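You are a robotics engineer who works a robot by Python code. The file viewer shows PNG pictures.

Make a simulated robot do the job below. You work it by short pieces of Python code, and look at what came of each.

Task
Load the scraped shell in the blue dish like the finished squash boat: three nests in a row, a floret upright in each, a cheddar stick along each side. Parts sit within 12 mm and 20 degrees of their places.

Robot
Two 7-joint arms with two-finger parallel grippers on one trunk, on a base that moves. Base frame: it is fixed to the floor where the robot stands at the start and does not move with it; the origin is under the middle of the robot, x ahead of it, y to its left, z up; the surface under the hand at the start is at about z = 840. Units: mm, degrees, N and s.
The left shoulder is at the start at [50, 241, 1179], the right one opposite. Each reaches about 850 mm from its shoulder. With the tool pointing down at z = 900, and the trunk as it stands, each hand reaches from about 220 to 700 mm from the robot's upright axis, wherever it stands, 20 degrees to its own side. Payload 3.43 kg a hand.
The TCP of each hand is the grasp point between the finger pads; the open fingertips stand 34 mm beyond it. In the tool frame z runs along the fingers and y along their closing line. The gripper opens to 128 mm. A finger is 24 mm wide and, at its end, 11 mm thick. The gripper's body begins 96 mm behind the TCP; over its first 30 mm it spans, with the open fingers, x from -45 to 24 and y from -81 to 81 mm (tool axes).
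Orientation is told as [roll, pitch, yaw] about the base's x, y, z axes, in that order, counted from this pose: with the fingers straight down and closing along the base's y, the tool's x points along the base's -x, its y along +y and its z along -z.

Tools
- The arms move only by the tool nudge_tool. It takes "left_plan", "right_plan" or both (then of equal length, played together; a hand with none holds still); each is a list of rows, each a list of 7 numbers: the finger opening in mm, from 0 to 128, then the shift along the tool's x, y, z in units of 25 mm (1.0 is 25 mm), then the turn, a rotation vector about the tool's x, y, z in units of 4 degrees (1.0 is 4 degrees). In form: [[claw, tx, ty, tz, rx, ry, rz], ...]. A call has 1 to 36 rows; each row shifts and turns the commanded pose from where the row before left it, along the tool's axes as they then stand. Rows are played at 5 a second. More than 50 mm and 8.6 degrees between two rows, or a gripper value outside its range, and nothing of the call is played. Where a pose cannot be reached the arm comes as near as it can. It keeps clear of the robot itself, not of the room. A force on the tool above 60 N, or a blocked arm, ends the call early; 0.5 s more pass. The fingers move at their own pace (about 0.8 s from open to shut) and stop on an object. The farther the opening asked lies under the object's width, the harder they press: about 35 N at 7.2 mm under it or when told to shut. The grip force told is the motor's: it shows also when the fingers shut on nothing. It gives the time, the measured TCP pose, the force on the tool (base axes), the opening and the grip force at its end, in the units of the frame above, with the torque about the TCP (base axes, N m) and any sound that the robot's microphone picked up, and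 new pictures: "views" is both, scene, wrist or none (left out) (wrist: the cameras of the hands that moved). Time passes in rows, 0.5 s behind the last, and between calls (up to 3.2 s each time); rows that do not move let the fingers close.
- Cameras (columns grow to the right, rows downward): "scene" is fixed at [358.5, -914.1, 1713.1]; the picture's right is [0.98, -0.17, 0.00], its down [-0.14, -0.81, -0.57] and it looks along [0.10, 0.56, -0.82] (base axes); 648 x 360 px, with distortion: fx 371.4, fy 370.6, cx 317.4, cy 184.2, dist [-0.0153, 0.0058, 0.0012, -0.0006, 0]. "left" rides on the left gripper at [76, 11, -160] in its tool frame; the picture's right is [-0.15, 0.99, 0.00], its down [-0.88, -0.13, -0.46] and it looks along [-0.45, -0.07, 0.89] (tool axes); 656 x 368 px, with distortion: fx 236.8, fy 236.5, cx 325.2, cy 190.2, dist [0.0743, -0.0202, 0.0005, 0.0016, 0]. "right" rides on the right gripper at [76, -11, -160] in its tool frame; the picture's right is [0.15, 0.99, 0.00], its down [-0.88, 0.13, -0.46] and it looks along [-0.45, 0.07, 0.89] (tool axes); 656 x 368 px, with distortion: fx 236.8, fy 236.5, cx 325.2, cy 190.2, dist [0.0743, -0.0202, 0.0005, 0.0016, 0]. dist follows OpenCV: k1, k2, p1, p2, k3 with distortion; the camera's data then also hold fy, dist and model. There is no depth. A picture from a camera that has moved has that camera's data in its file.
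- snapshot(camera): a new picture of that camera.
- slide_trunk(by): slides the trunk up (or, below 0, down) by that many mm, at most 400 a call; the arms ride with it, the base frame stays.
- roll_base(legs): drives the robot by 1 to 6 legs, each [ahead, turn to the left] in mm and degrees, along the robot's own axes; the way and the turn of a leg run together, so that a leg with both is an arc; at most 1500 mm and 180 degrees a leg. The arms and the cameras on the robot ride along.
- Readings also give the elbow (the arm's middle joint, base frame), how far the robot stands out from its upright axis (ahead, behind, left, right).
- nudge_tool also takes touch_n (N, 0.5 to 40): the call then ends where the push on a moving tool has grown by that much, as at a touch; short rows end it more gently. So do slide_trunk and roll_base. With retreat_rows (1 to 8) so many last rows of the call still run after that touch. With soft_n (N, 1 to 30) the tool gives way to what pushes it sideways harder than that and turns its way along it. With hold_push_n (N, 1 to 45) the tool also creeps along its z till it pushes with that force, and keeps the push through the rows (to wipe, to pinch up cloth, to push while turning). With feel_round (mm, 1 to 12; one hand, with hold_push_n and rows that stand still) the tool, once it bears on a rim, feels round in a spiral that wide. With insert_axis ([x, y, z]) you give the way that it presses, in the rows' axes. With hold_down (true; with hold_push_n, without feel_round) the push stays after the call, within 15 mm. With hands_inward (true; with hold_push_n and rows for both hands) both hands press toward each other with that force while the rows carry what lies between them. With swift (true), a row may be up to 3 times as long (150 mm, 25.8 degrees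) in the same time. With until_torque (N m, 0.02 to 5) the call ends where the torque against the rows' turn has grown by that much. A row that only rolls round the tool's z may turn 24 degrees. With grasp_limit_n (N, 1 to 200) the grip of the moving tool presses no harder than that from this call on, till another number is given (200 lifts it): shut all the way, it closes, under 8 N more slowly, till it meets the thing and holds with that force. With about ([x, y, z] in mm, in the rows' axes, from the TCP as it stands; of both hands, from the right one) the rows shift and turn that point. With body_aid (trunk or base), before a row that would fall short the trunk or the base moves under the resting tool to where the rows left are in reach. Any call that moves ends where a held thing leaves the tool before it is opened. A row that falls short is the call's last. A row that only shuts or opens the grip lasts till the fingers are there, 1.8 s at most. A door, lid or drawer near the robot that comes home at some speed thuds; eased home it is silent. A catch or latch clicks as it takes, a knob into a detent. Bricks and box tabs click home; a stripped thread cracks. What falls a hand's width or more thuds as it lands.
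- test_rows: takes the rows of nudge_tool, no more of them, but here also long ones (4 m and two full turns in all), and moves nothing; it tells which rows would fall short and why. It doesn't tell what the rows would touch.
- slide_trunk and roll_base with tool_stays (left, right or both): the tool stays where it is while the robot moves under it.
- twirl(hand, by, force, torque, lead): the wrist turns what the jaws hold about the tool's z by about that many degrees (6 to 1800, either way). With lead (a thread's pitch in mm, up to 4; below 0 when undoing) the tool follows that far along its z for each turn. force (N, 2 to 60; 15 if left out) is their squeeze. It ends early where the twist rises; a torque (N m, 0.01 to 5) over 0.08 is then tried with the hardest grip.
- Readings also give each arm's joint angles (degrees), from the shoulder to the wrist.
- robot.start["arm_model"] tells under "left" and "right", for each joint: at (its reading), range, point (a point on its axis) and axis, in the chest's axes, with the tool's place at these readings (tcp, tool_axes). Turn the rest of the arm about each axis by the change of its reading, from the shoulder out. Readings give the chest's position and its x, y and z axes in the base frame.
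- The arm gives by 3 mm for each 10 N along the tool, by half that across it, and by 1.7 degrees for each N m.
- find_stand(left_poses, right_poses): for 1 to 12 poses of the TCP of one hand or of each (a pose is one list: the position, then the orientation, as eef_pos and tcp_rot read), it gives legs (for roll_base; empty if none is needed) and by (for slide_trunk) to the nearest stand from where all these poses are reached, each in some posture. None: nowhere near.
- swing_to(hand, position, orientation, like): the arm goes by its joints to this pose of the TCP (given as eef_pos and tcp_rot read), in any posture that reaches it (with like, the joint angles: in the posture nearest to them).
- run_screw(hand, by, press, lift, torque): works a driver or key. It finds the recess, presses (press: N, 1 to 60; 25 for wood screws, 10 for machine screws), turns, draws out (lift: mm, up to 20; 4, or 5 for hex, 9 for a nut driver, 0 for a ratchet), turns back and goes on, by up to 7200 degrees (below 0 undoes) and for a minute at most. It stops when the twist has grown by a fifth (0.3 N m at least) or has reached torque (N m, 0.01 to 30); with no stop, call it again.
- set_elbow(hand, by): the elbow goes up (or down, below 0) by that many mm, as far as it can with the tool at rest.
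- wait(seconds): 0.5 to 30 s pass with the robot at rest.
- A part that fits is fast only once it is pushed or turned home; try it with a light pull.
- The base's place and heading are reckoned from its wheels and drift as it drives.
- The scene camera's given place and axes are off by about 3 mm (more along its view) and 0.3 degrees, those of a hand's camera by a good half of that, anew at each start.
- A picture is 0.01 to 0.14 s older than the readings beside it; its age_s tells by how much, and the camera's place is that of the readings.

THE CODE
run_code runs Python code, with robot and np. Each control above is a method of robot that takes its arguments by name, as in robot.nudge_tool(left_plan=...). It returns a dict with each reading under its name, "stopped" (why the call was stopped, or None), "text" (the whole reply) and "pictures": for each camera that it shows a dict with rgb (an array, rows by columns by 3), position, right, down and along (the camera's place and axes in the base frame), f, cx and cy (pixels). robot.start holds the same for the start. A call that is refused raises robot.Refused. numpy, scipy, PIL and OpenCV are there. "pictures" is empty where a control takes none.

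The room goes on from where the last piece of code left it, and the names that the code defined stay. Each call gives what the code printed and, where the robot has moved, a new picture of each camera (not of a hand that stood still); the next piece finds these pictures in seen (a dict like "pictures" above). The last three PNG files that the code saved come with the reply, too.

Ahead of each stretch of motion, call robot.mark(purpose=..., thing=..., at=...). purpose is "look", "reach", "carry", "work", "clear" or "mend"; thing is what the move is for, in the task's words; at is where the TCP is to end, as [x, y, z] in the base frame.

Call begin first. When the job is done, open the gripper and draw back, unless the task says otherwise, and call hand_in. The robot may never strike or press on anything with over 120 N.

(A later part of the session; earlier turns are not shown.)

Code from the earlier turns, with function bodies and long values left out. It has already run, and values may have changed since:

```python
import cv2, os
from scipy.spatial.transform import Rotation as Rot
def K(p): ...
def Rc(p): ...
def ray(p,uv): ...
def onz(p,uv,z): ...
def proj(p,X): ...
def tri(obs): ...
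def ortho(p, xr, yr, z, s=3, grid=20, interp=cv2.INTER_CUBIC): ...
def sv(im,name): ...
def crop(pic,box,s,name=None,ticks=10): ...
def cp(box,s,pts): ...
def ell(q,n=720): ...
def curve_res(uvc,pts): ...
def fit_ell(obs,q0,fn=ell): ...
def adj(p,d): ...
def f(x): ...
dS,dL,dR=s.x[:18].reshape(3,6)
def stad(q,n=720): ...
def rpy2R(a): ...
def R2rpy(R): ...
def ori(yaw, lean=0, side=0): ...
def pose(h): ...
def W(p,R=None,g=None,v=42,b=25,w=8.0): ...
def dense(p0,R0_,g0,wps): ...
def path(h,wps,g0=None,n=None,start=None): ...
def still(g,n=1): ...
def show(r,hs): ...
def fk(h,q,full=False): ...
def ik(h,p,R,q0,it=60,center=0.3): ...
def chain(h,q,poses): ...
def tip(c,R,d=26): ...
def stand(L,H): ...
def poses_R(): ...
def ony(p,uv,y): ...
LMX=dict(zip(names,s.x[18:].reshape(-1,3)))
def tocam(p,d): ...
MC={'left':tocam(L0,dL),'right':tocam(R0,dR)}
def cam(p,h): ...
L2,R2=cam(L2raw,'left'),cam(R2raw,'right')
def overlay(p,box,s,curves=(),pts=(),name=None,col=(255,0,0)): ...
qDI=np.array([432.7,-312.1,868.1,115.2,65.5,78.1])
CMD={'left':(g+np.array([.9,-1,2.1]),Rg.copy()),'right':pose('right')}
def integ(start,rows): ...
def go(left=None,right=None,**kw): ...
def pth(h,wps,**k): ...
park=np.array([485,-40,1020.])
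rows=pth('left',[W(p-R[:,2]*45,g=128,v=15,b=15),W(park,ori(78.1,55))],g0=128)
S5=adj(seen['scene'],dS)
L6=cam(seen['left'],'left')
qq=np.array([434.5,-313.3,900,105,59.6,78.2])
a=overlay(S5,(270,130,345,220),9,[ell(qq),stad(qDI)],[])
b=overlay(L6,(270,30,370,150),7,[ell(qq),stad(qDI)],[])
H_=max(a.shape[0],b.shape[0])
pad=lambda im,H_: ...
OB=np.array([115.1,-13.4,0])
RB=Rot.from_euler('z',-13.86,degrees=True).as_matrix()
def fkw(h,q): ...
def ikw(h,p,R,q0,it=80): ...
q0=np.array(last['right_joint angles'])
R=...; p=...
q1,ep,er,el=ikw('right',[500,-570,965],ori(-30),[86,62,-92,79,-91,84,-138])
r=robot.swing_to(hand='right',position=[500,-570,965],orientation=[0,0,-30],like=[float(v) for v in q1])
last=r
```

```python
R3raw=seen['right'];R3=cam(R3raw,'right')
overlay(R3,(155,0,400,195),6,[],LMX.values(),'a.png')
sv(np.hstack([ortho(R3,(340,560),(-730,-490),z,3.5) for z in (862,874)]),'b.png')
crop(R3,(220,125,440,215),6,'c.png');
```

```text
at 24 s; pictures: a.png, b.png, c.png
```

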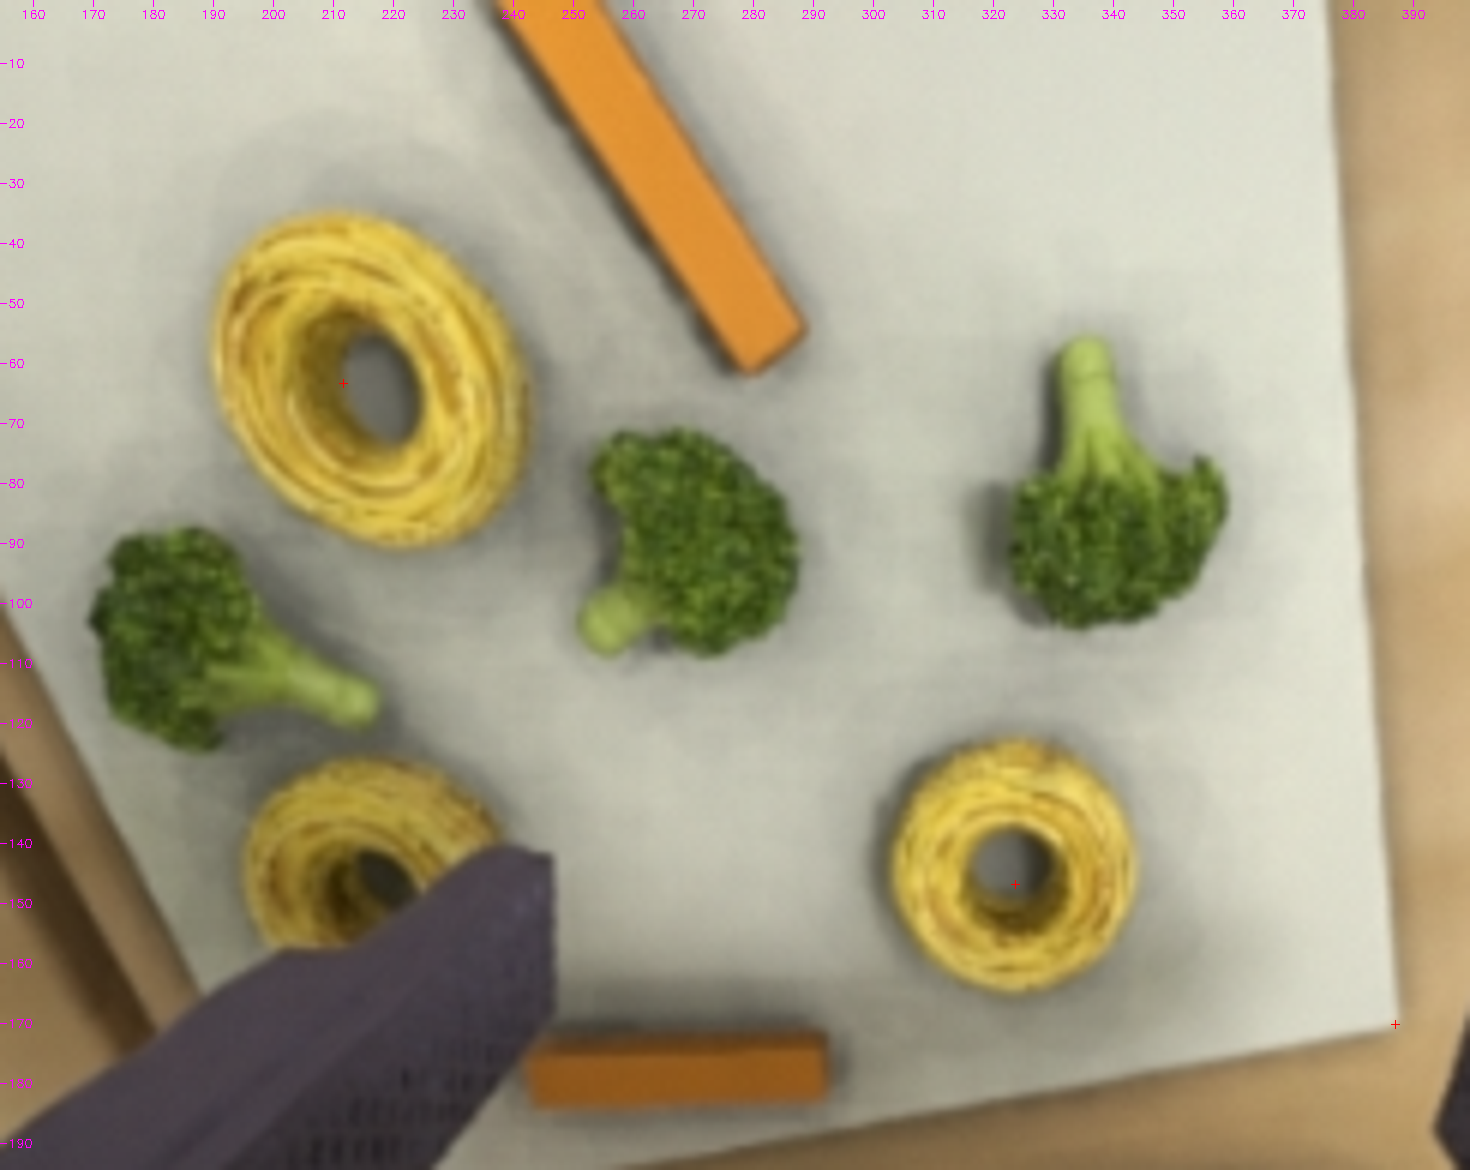

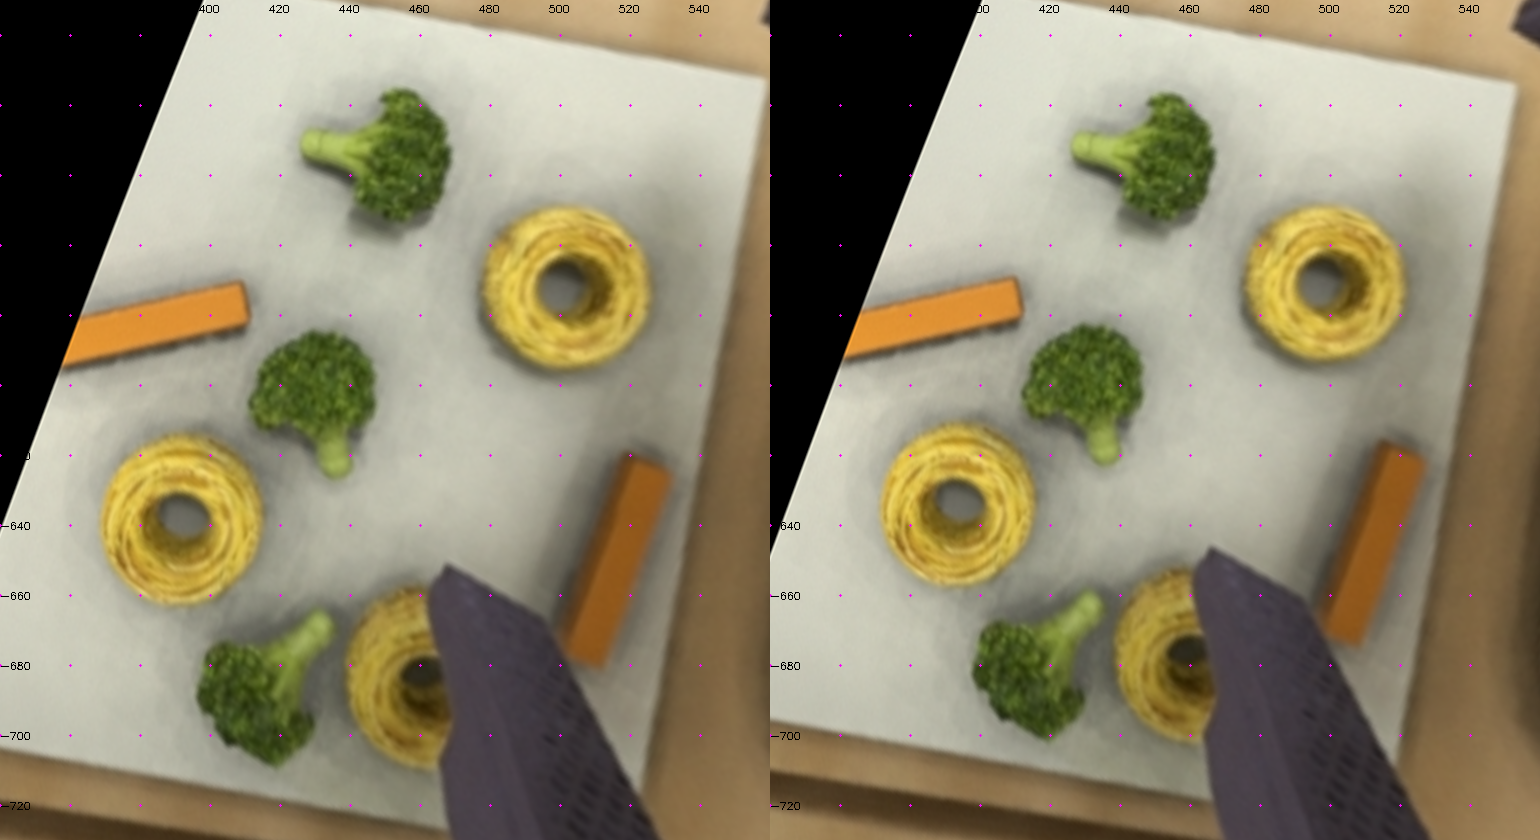

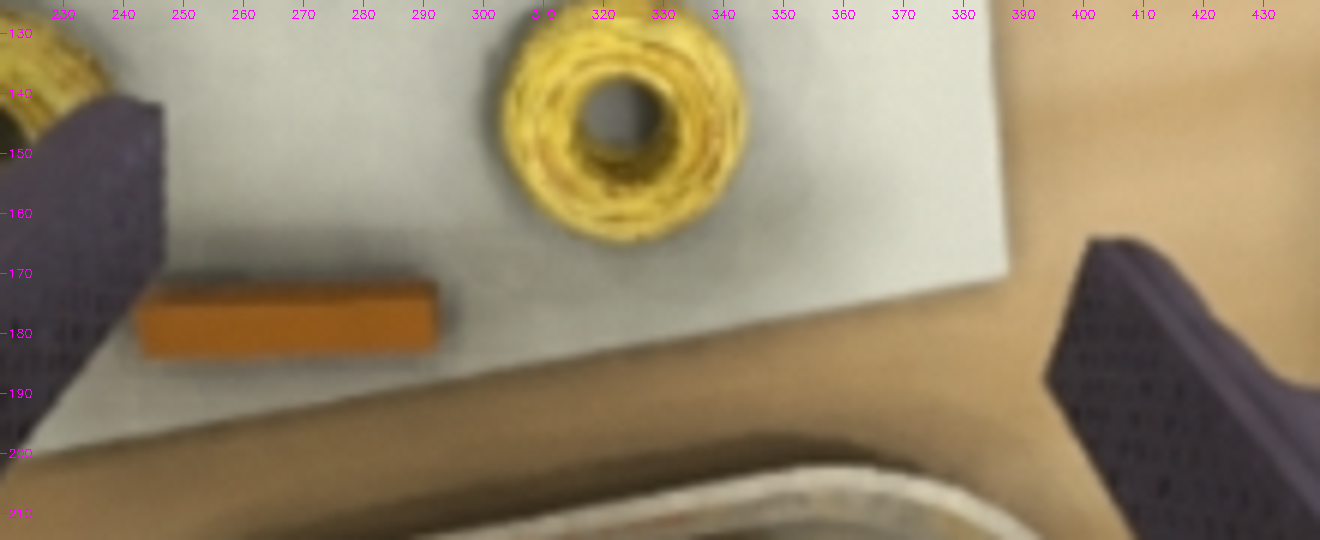

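```python
p,R=pose('right')
for uv in cp((220,125),6,[(162,105),(166,262),(1090,240),(1045,378)]):
    d=R.T@ray(R3,uv)[0];o=R.T@(R3['position']-p);print('tip',(o+d*(34-o[2])/d[2]).round(1))
g=np.array([501,-571.8,895.5])
rows=pth('right',[W(g+[0,0,28],g=62,v=16,b=8),W(g,v=10)])
r=go(right=rows,views='wrist');R4=cam(r['pictures']['right'],'right')
r=go(right=still(30,1),grasp_limit_n=10)
crop(R4,(230,90,420,250),5,'a.png');
```

```text
tip [ 10.5 -67.1  34. ]
tip [-12.8 -66.6  34. ]
tip [10.6 64.6 34. ]
tip [-11.9  64.6  34. ]
t 25.4 stopped None
right [499.0, -573.7, 894.2] [0.2, -0.1, -30.0] F [-0.3, 0.2, 1.4] M [0.0, 0.02, -0.02] w 61.7 gf 0.0 q [85.6, 61.5, -91.9, 75.4, -90.4, 83.9, -150.0]
  > right joints allow a turn about the tool's z of: [320.0, -20.0]
  err right [-2.  -1.9 -1.3] [ 0.1 -0.2  0. ]
t 27.2 stopped None
right [500.3, -572.6, 895.2] [0.2, -0.1, -30.0] F [0.1, -0.3, 0.1] M [-0.01, 0.01, -0.01] w 42.8 gf 6.8 q [85.7, 61.6, -91.8, 75.5, -90.4, 84.0, -149.9]
  > right joints allow a turn about the tool's z of: [320.0, -20.0]
  err right [-0.7 -0.8 -0.3] [ 0.1 -0.2  0. ]
at 27 s; pictures: scene, right, a.png
```

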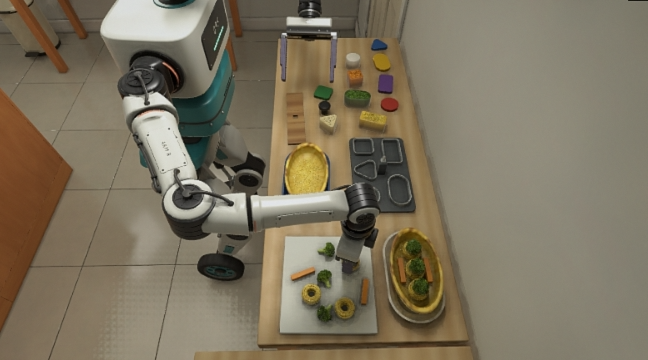

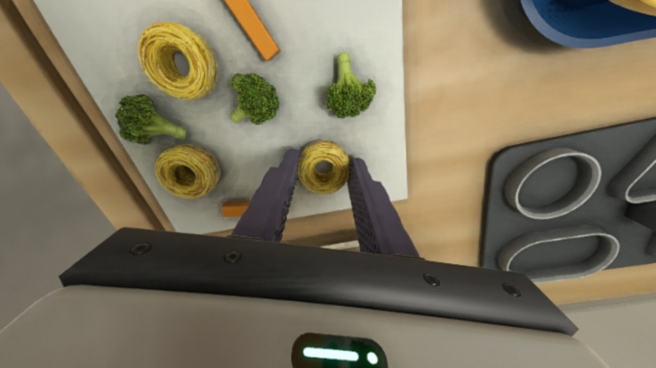

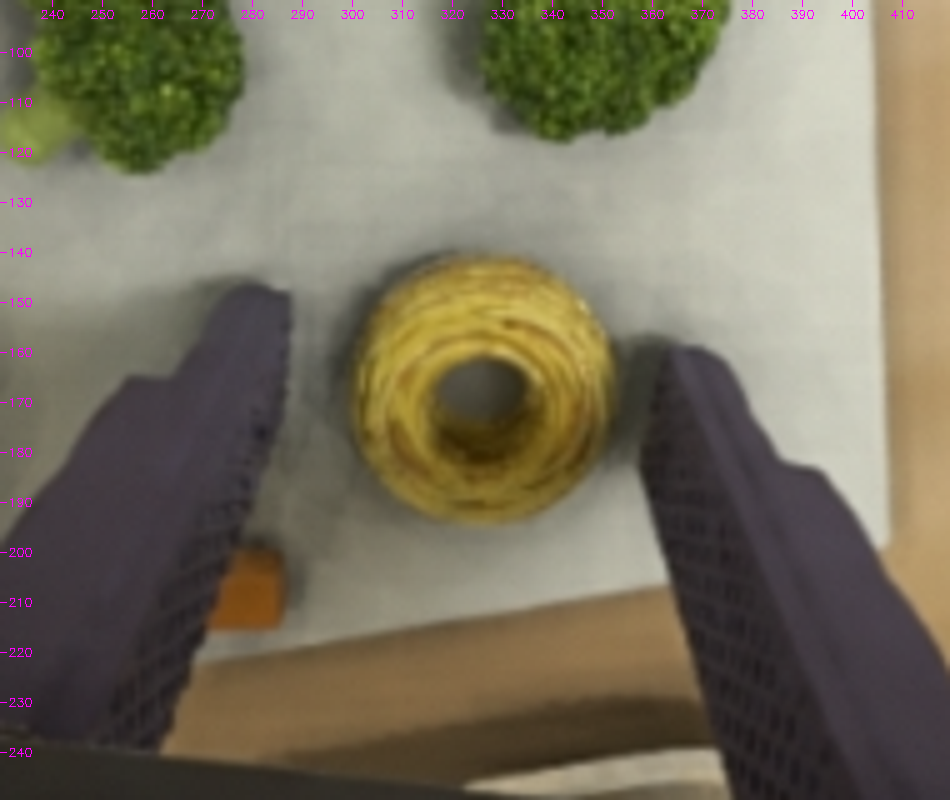

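```python
p,R=pose('right')
MC['right'][:3]+=Rc(R3raw)@(ori(-30)@np.array([0.9,1.1,0]))
R3=cam(R3raw,'right');R5=cam(seen['right'],'right')
SC=np.array([434.5,-313.3]);SA=78.2
def sp(al,lat,z):
    t=np.radians(SA);return np.array([SC[0]+al*np.cos(t)+lat*np.sin(t),SC[1]+al*np.sin(t)-lat*np.cos(t),z])   # lat>0: away from the robot
tgt=sp(48.5,0,950)
c0=CMD['right'][0]
rows=pth('right',[W(c0+[0,0,80],v=22,b=40),W(tgt+[0,0,25],ori(SA-90),b=25),W(tgt,v=15)])
print(len(rows),robot.test_rows(right_plan=rows)['text'])
robot.mark(purpose='carry',thing='nest',at=list(sp(48.5,0,922)))
r=go(right=rows)
```

```text
14 every row is in reach
t 30.5 stopped None
right [443.5, -265.4, 951.5] [0.2, 0.2, -11.9] F [0.1, 0.2, 0.5] M [-0.01, 0.0, 0.02] w 42.5 gf 6.4 q [90.3, 45.8, -89.0, 119.9, -88.9, 91.0, -108.0]
  > right joints allow a turn about the tool's z of: [280.0, -60.0]
  err right [-0.9  0.4  1.5] [ 0.2  0.2 -0.1]
at 30 s; pictures: scene, right
```

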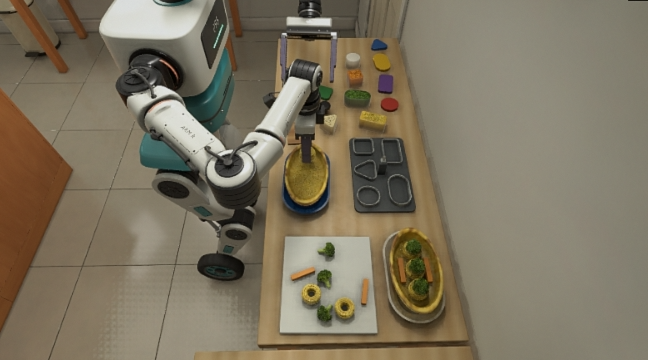

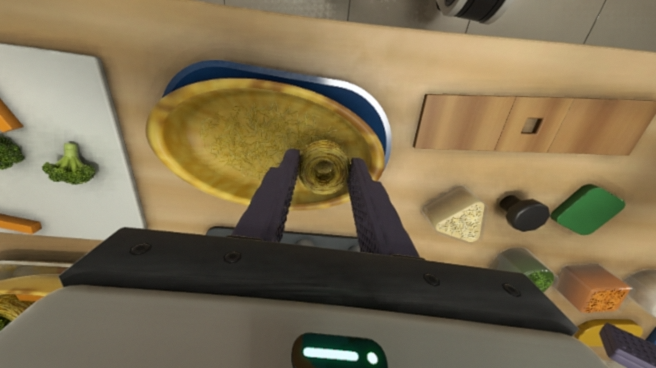

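```python
R6=cam(seen['right'],'right');p,R=pose('right')
qq=np.array([*SC,900,105,59.6,SA])
def circ(c,r): return ell(np.array([c[0],c[1],c[2],r,r,0]),180)
nc=p+R@np.array([0,0,32])
overlay(R6,(135,50,405,225),6,[ell(qq),stad(qDI),circ(nc,22.5),circ(nc+[0,0,13],9)],[],'a.png')
sv(ortho(R6,(350,520),(-440,-190),900,4),'b.png')
L7=cam(robot.snapshot(camera='left')['pictures']['left'],'left')
overlay(L7,(260,10,380,150),7,[ell(qq),circ(nc,22.5)],[p+R@np.array([x,y,34]) for x in (-12,12) for y in (22,33)],'c.png');
```

```text
at 30 s; pictures: a.png, b.png, c.png
```

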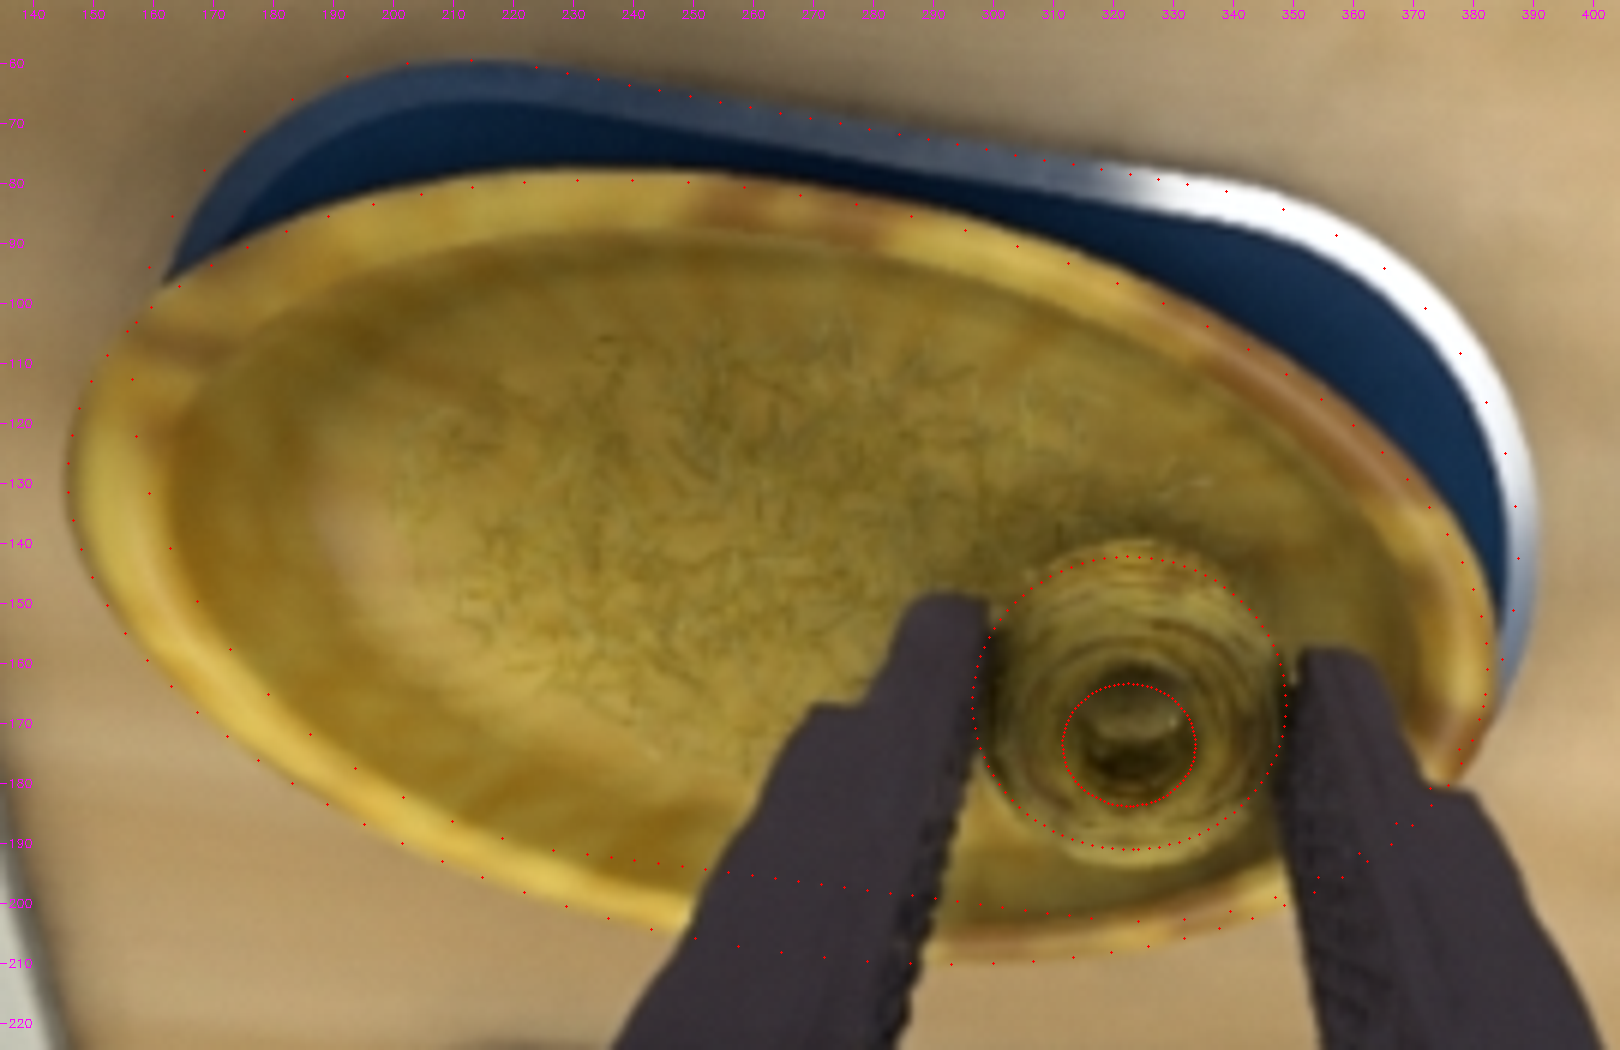

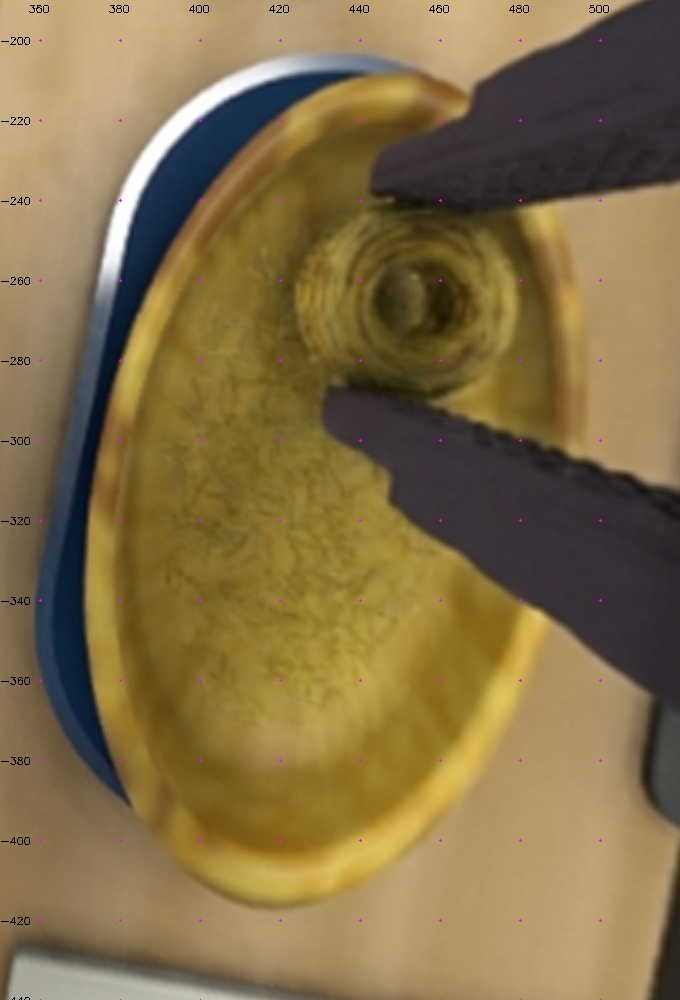

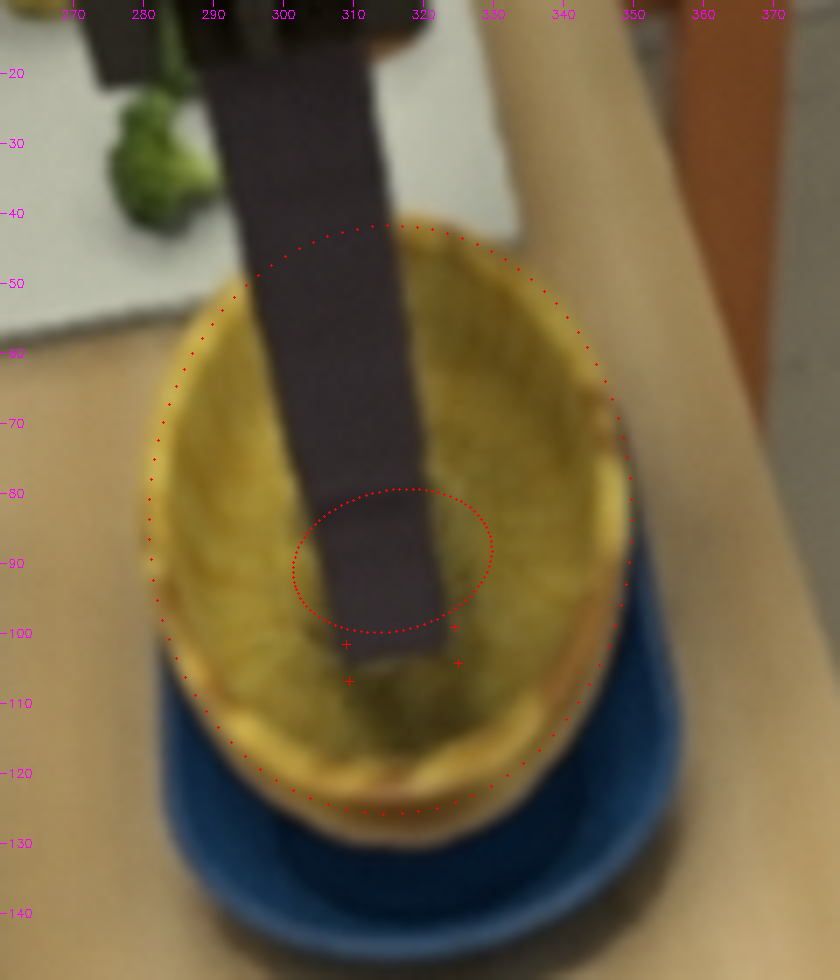

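```python
SC=np.array([433.9,-312.8])
r=go(right=pth('right',[W(sp(48.5,0,935),v=5,b=4),W(sp(48.5,0,908),v=3)]),touch_n=2.5)
```

```text
t 32.7 stopped stopped in row 9 (right hand): the force on the tool changed by as much as was asked; the commanded pose now lies on the row's line, as far along as the tool got
right [443.4, -264.3, 925.6] [0.2, 0.2, -11.9] F [-0.2, 0.0, 0.6] M [0.04, 0.04, -0.03] w 42.5 gf 6.6 q [87.3, 45.6, -90.8, 119.8, -92.8, 88.5, -107.8]
  > right joints allow a turn about the tool's z of: [280.0, -60.0]
  > stopped in row 9 (right hand): the force on the tool changed by as much as was asked; the commanded pose now lies on the row's line, as far along as the tool got
  err right [0. 0. 0.] [0. 0. 0.]
at 33 s; pictures: scene, right
```

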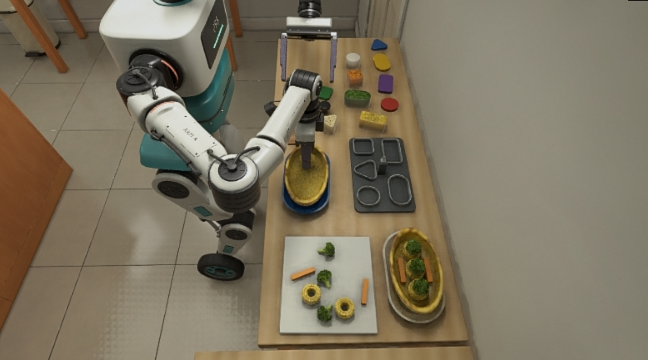

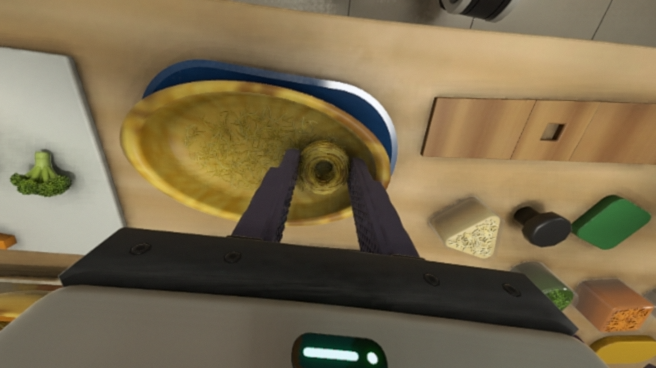

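```python
c0=CMD['right'][0]
N2=np.array([461.5,-682,895.5])
for yaw in (-28,-33,-38):
    rows=pth('right',[W(c0+[0,0,50],g=49,v=18,b=25),W(N2+[0,0,65],ori(yaw),g=58,b=30),W(N2+[0,0,42],v=18)],g0=49)
    t=robot.test_rows(right_plan=rows+path('right',[W(N2)],start=integ(CMD['right'],rows),g0=58))['text'];print(yaw,len(rows),t)
    if 'short' not in t:break
robot.mark(purpose='clear',thing='nest',at=list(c0+[0,0,50]))
r=go(right=still(49,2))
robot.mark(purpose='reach',thing='nest',at=list(N2))
r=go(right=rows)
```

```text
-28 16 every row is in reach
t 33.5 stopped None
right [443.4, -264.6, 925.8] [0.2, 0.2, -11.9] F [-0.1, -0.9, 0.8] M [-0.02, 0.02, 0.02] w 48.5 gf 0.1 q [87.3, 45.7, -90.8, 119.8, -92.8, 88.6, -107.8]
  > right joints allow a turn about the tool's z of: [280.0, -60.0]
  err right [ 0.  -0.3  0.2] [0. 0. 0.]
t 37.5 stopped None
right [463.9, -683.3, 937.9] [-0.1, -0.3, -27.9] F [0.0, -0.8, -0.7] M [0.01, 0.0, 0.03] w 57.7 gf 0.2 q [88.4, 64.0, -89.1, 57.3, -90.4, 88.9, -172.6]
  > right joints allow a turn about the tool's z of: [340.0, 0.0]
  err right [ 2.4 -1.3  0.4] [-0.2 -0.2  0.1]
at 38 s; pictures: scene, right
```

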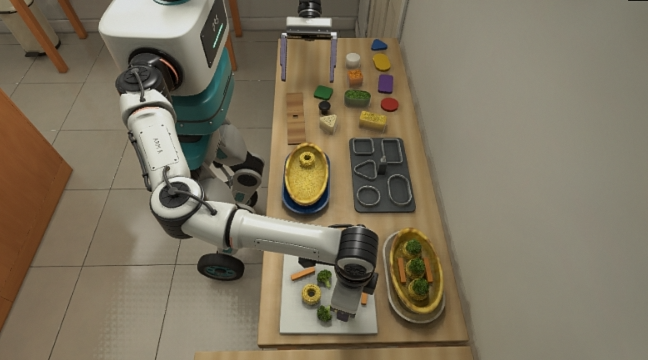

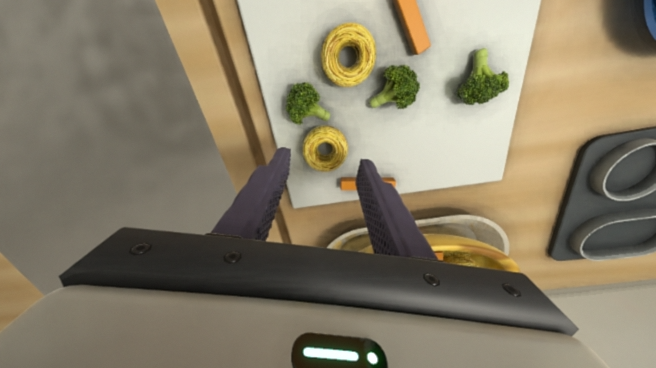

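```python
R7=cam(seen['right'],'right');S6=adj(seen['scene'],dS)
def omark(im,xr,yr,s,curves,col=(255,0,0)):
    for c in curves:
        c=np.array(c);cv2.polylines(im,[np.int32(np.c_[(c[:,0]-xr[0])*s,(yr[1]-c[:,1])*s]*16)],True,col,1,cv2.LINE_AA,4)
    return im
def fingers(p,R,w,z=34,th=11):
    return [np.array([p+R@np.array([x,sg*y,z]) for x,y in ((-12,w/2),(12,w/2),(12,w/2+th),(-12,w/2+th))]) for sg in (-1,1)]
xr,yr=(350,550),(-740,-560)
sv(omark(ortho(R7,xr,yr,866,5),xr,yr,5,[circ(N2,22.5)]+fingers(N2,ori(-30),58)),'a.png')
xr,yr=(360,510),(-430,-190)
L8=cam(robot.snapshot(camera='left')['pictures']['left'],'left')
cv=[ell(np.array([*SC,900,105,59.6,SA]))]+[circ(sp(a,0,900),22.5) for a in (48.5,0,-48.5)]
sv(np.hstack([omark(ortho(p,xr,yr,900,4),xr,yr,4,cv) for p in (S6,L8)]),'b.png')
```

```text
at 38 s; pictures: a.png, b.png
```

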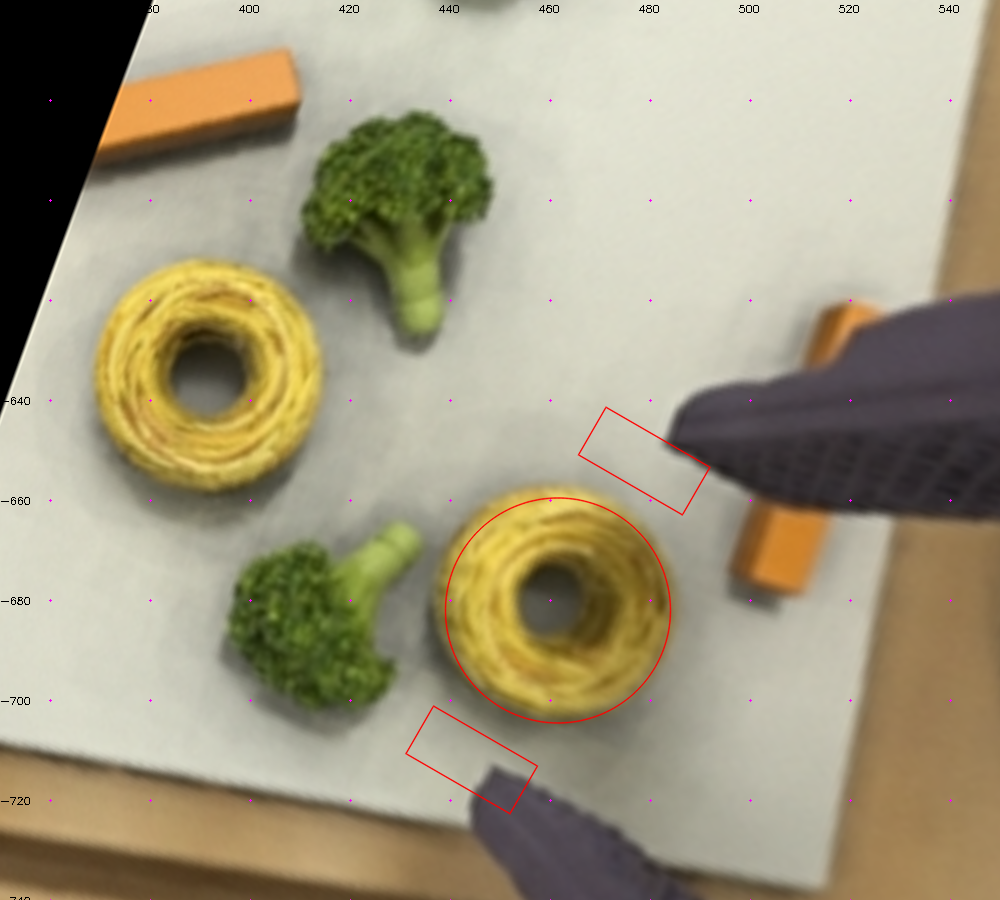

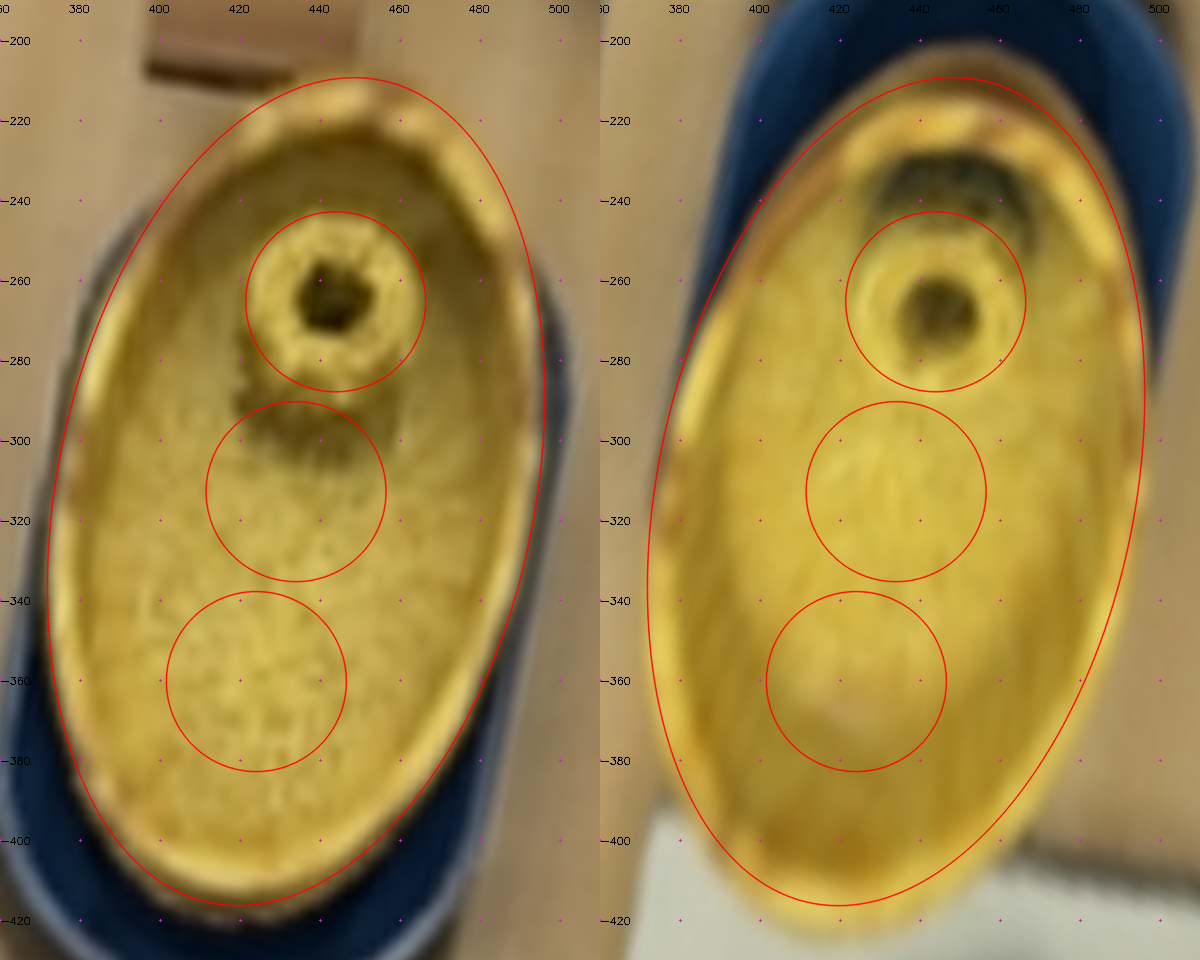

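```python
N2=np.array([461.2,-680.5,895.5])
r=go(right=pth('right',[W(N2,ori(-31),v=11)]))
r=go(right=still(30,1),grasp_limit_n=10,views='wrist');R8=cam(r['pictures']['right'],'right')
w=r['right_gripper_width']
if 39<w<48:
    tgt=sp(-49,0,942)
    rows=pth('right',[W(N2+[0,0,80],v=22,b=40),W(tgt+[0,0,33],ori(SA-90),b=25),W(tgt,v=14)])
    robot.mark(purpose='carry',thing='nest',at=list(sp(-49,0,925)))
    r=go(right=rows)
sv(R8['rgb'],'a.png')
```

```text
t 38.9 stopped None
right [462.8, -682.1, 895.3] [-0.1, -0.1, -30.7] F [-0.4, -0.1, 0.4] M [-0.01, 0.02, 0.01] w 57.7 gf 0.1 q [83.2, 63.5, -89.5, 56.7, -89.6, 83.6, -170.0]
  > right joints allow a turn about the tool's z of: [340.0, 0.0]
  err right [ 1.6 -1.6 -0.2] [-0.1 -0.   0.3]
t 40.5 stopped None
right [462.6, -682.1, 895.4] [-0.2, -0.1, -30.7] F [-0.3, 0.7, 0.1] M [0.02, 0.01, -0.01] w 43.4 gf 9.8 q [83.2, 63.5, -89.5, 56.8, -89.7, 83.6, -170.0]
  > right joints allow a turn about the tool's z of: [340.0, 0.0]
  err right [ 1.4 -1.6 -0.1] [-0.2  0.   0.3]
t 44.0 stopped None
right [426.1, -362.0, 942.6] [-0.3, -0.1, -12.0] F [-0.2, 0.1, -0.2] M [-0.03, -0.04, 0.01] w 43.4 gf 9.9 q [88.5, 62.4, -89.4, 120.5, -91.3, 89.8, -123.8]
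  > right joints allow a turn about the tool's z of: [290.0, -40.0]
  err right [ 2.2 -1.2  0.6] [-0.3 -0.  -0.2]
at 44 s; pictures: scene, right, a.png
```

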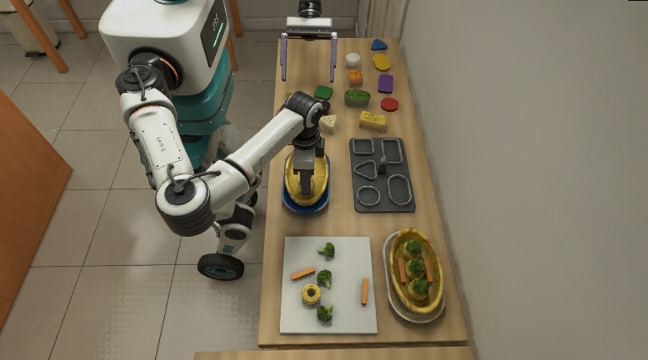

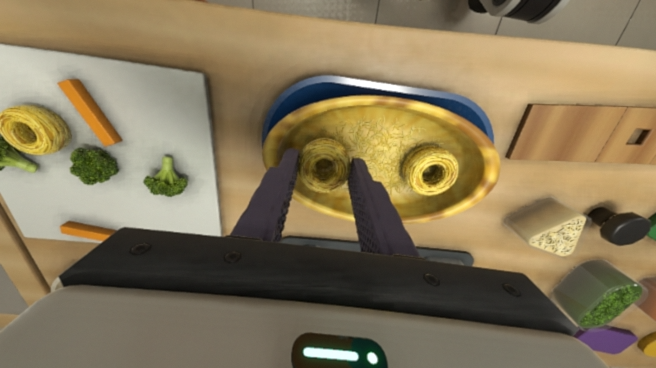

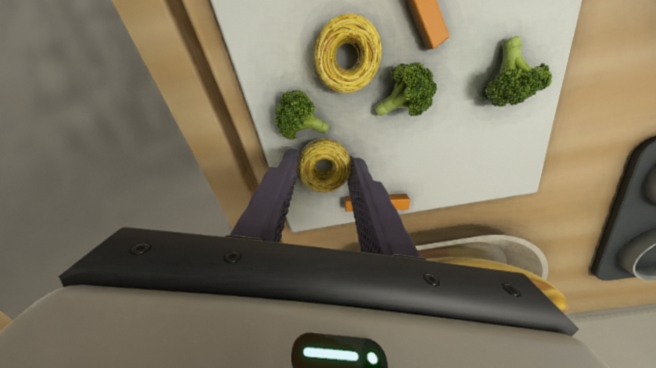

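```python
R9=cam(seen['right'],'right');p,R=pose('right')
qq=np.array([*SC,900,105,59.6,SA])
nc=p+R@np.array([0,0,32])
overlay(R9,(250,70,510,230),6,[ell(qq),circ(nc,22.5),circ(nc+[0,0,13],9),circ(sp(49,0,893),22.5),circ(sp(49,0,906),9)],[],'a.png')
xr,yr=(360,510),(-430,-190)
sv(omark(ortho(R9,xr,yr,900,4),xr,yr,4,cv),'b.png')
```

```text
at 44 s; pictures: a.png, b.png
```

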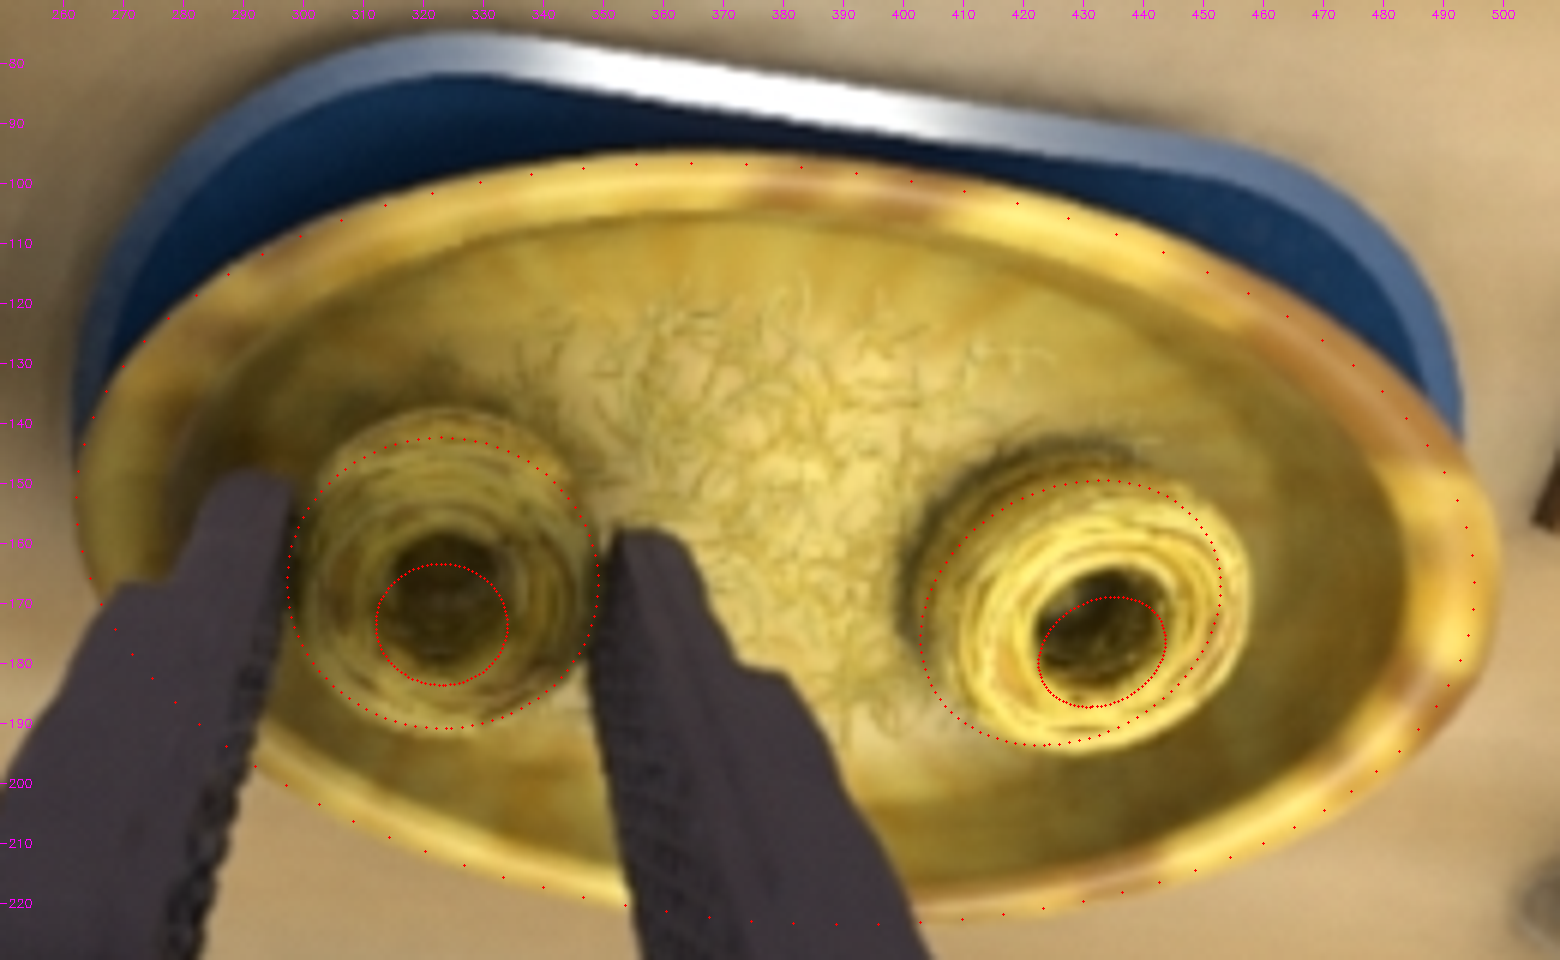

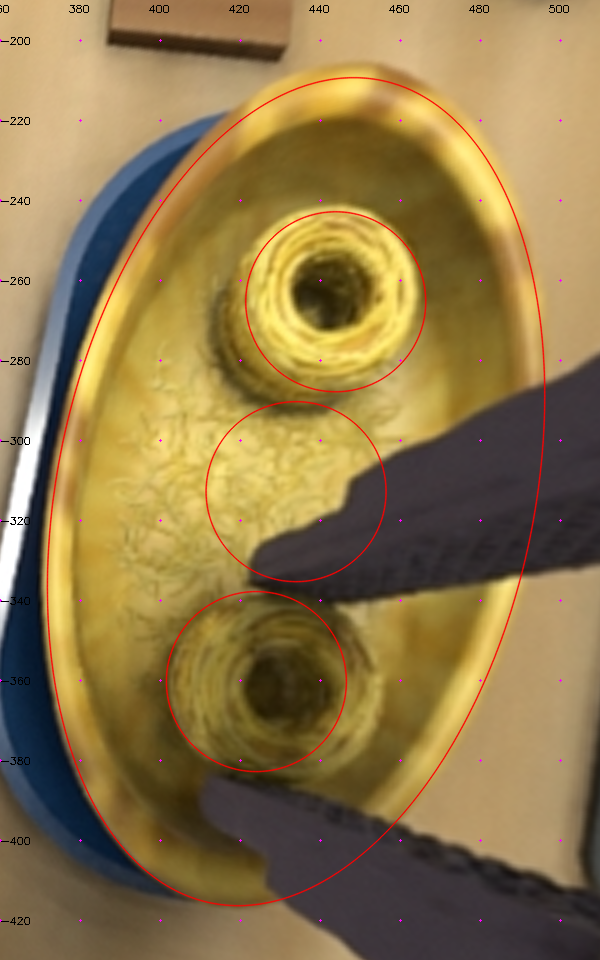

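```python
SC=np.array([433.5,-312.3])
c0,Rc0=CMD['right'];e0=pose('right')[0]-c0
end=c0+[-0.5,1.3,0]
r=go(right=pth('right',[W([end[0],end[1],934],v=4,b=3),W([end[0],end[1],915],v=3)]),touch_n=2.5,views='wrist')
R10=cam(r['pictures']['right'],'right');sv(R10['rgb'],'a.png')
z=r['right_eef_pos'][2]
CMD['right']=(np.array([end[0]+.4,end[1]-1.,z]),Rc0)
if r['stopped'] and z<929:
    c0=CMD['right'][0];N3=np.array([391.8,-636,895.5])
    rows=pth('right',[W(c0+[0,0,50],g=49,v=18,b=25),W(N3+[0,0,68],ori(-102),g=58,b=30),W(N3+[0,0,42],v=18)],g0=49)
    print(len(rows),robot.test_rows(right_plan=rows)['text'])
    robot.mark(purpose='clear',thing='nest',at=list(c0+[0,0,50]))
    r=go(right=still(49,2))
    robot.mark(purpose='reach',thing='nest',at=list(N3))
    r=go(right=rows)
```

```text
t 45.9 stopped stopped in row 7 (right hand): the force on the tool changed by as much as was asked; the commanded pose now lies on the row's line, as far along as the tool got
right [425.3, -360.5, 924.8] [-0.3, -0.1, -12.0] F [0.8, -0.4, -0.7] M [0.01, -0.03, -0.01] w 43.4 gf 10.0 q [86.3, 62.2, -90.4, 120.7, -93.6, 87.9, -123.3]
  > right joints allow a turn about the tool's z of: [290.0, -50.0]
  > stopped in row 7 (right hand): the force on the tool changed by as much as was asked; the commanded pose now lies on the row's line, as far along as the tool got
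  err right [0. 0. 0.] [0. 0. 0.]
18 every row is in reach
t 46.6 stopped None
right [425.3, -360.4, 924.9] [-0.3, -0.1, -12.0] F [0.5, 0.0, 0.5] M [-0.01, 0.01, 0.05] w 49.4 gf 0.0 q [86.3, 62.2, -90.4, 120.7, -93.6, 87.9, -123.3]
  > right joints allow a turn about the tool's z of: [290.0, -50.0]
  err right [1.5 0.1 0.1] [-0.3 -0.  -0.2]
t 50.6 stopped None
right [389.3, -634.1, 936.7] [0.1, -0.5, -101.6] F [-0.9, -0.4, 0.8] M [-0.02, -0.03, -0.05] w 57.5 gf 0.1 q [83.2, 80.9, -84.1, 86.2, -91.4, 89.2, -87.0]
  > right joints allow a turn about the tool's z of: [250.0, -80.0]
  err right [-2.5  1.9 -0.8] [-0.5  0.   0.4]
at 51 s; pictures: scene, right, a.png
```

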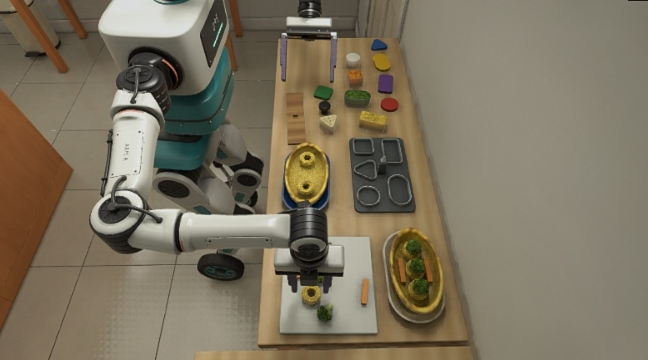

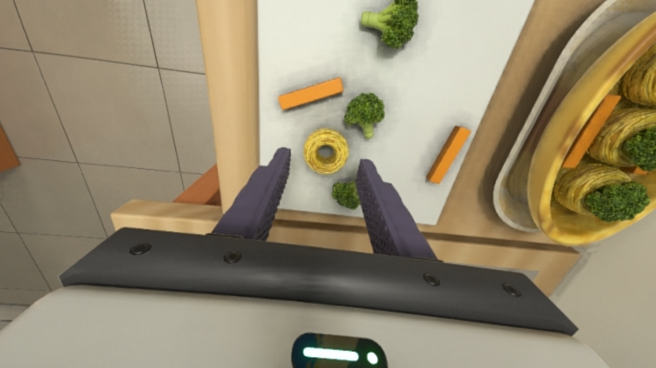

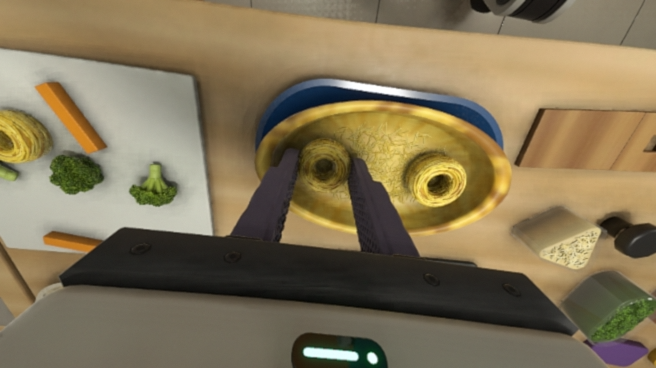

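```python
R11=cam(seen['right'],'right');S7=adj(seen['scene'],dS)
xr,yr=(330,550),(-730,-500)
sv(omark(ortho(R11,xr,yr,864,4.5),xr,yr,4.5,[circ(N3,22.5)]+fingers(N3,ori(-102),58)),'a.png')
crop(R11,(485,0,656,255),5,'b.png')
xr,yr=(360,510),(-430,-190)
L8=cam(robot.snapshot(camera='left')['pictures']['left'],'left')
cv=[ell(np.array([*SC,900,105,59.6,SA]))]+[circ(sp(a,0,900),22.5) for a in (48.5,0,-48.5)]
sv(np.hstack([omark(ortho(p,xr,yr,900,4),xr,yr,4,cv) for p in (S7,L8)]),'c.png')
print(robot.snapshot(camera='right')['text'])
```

```text
taken
at 51 s; pictures: a.png, b.png, c.png
```

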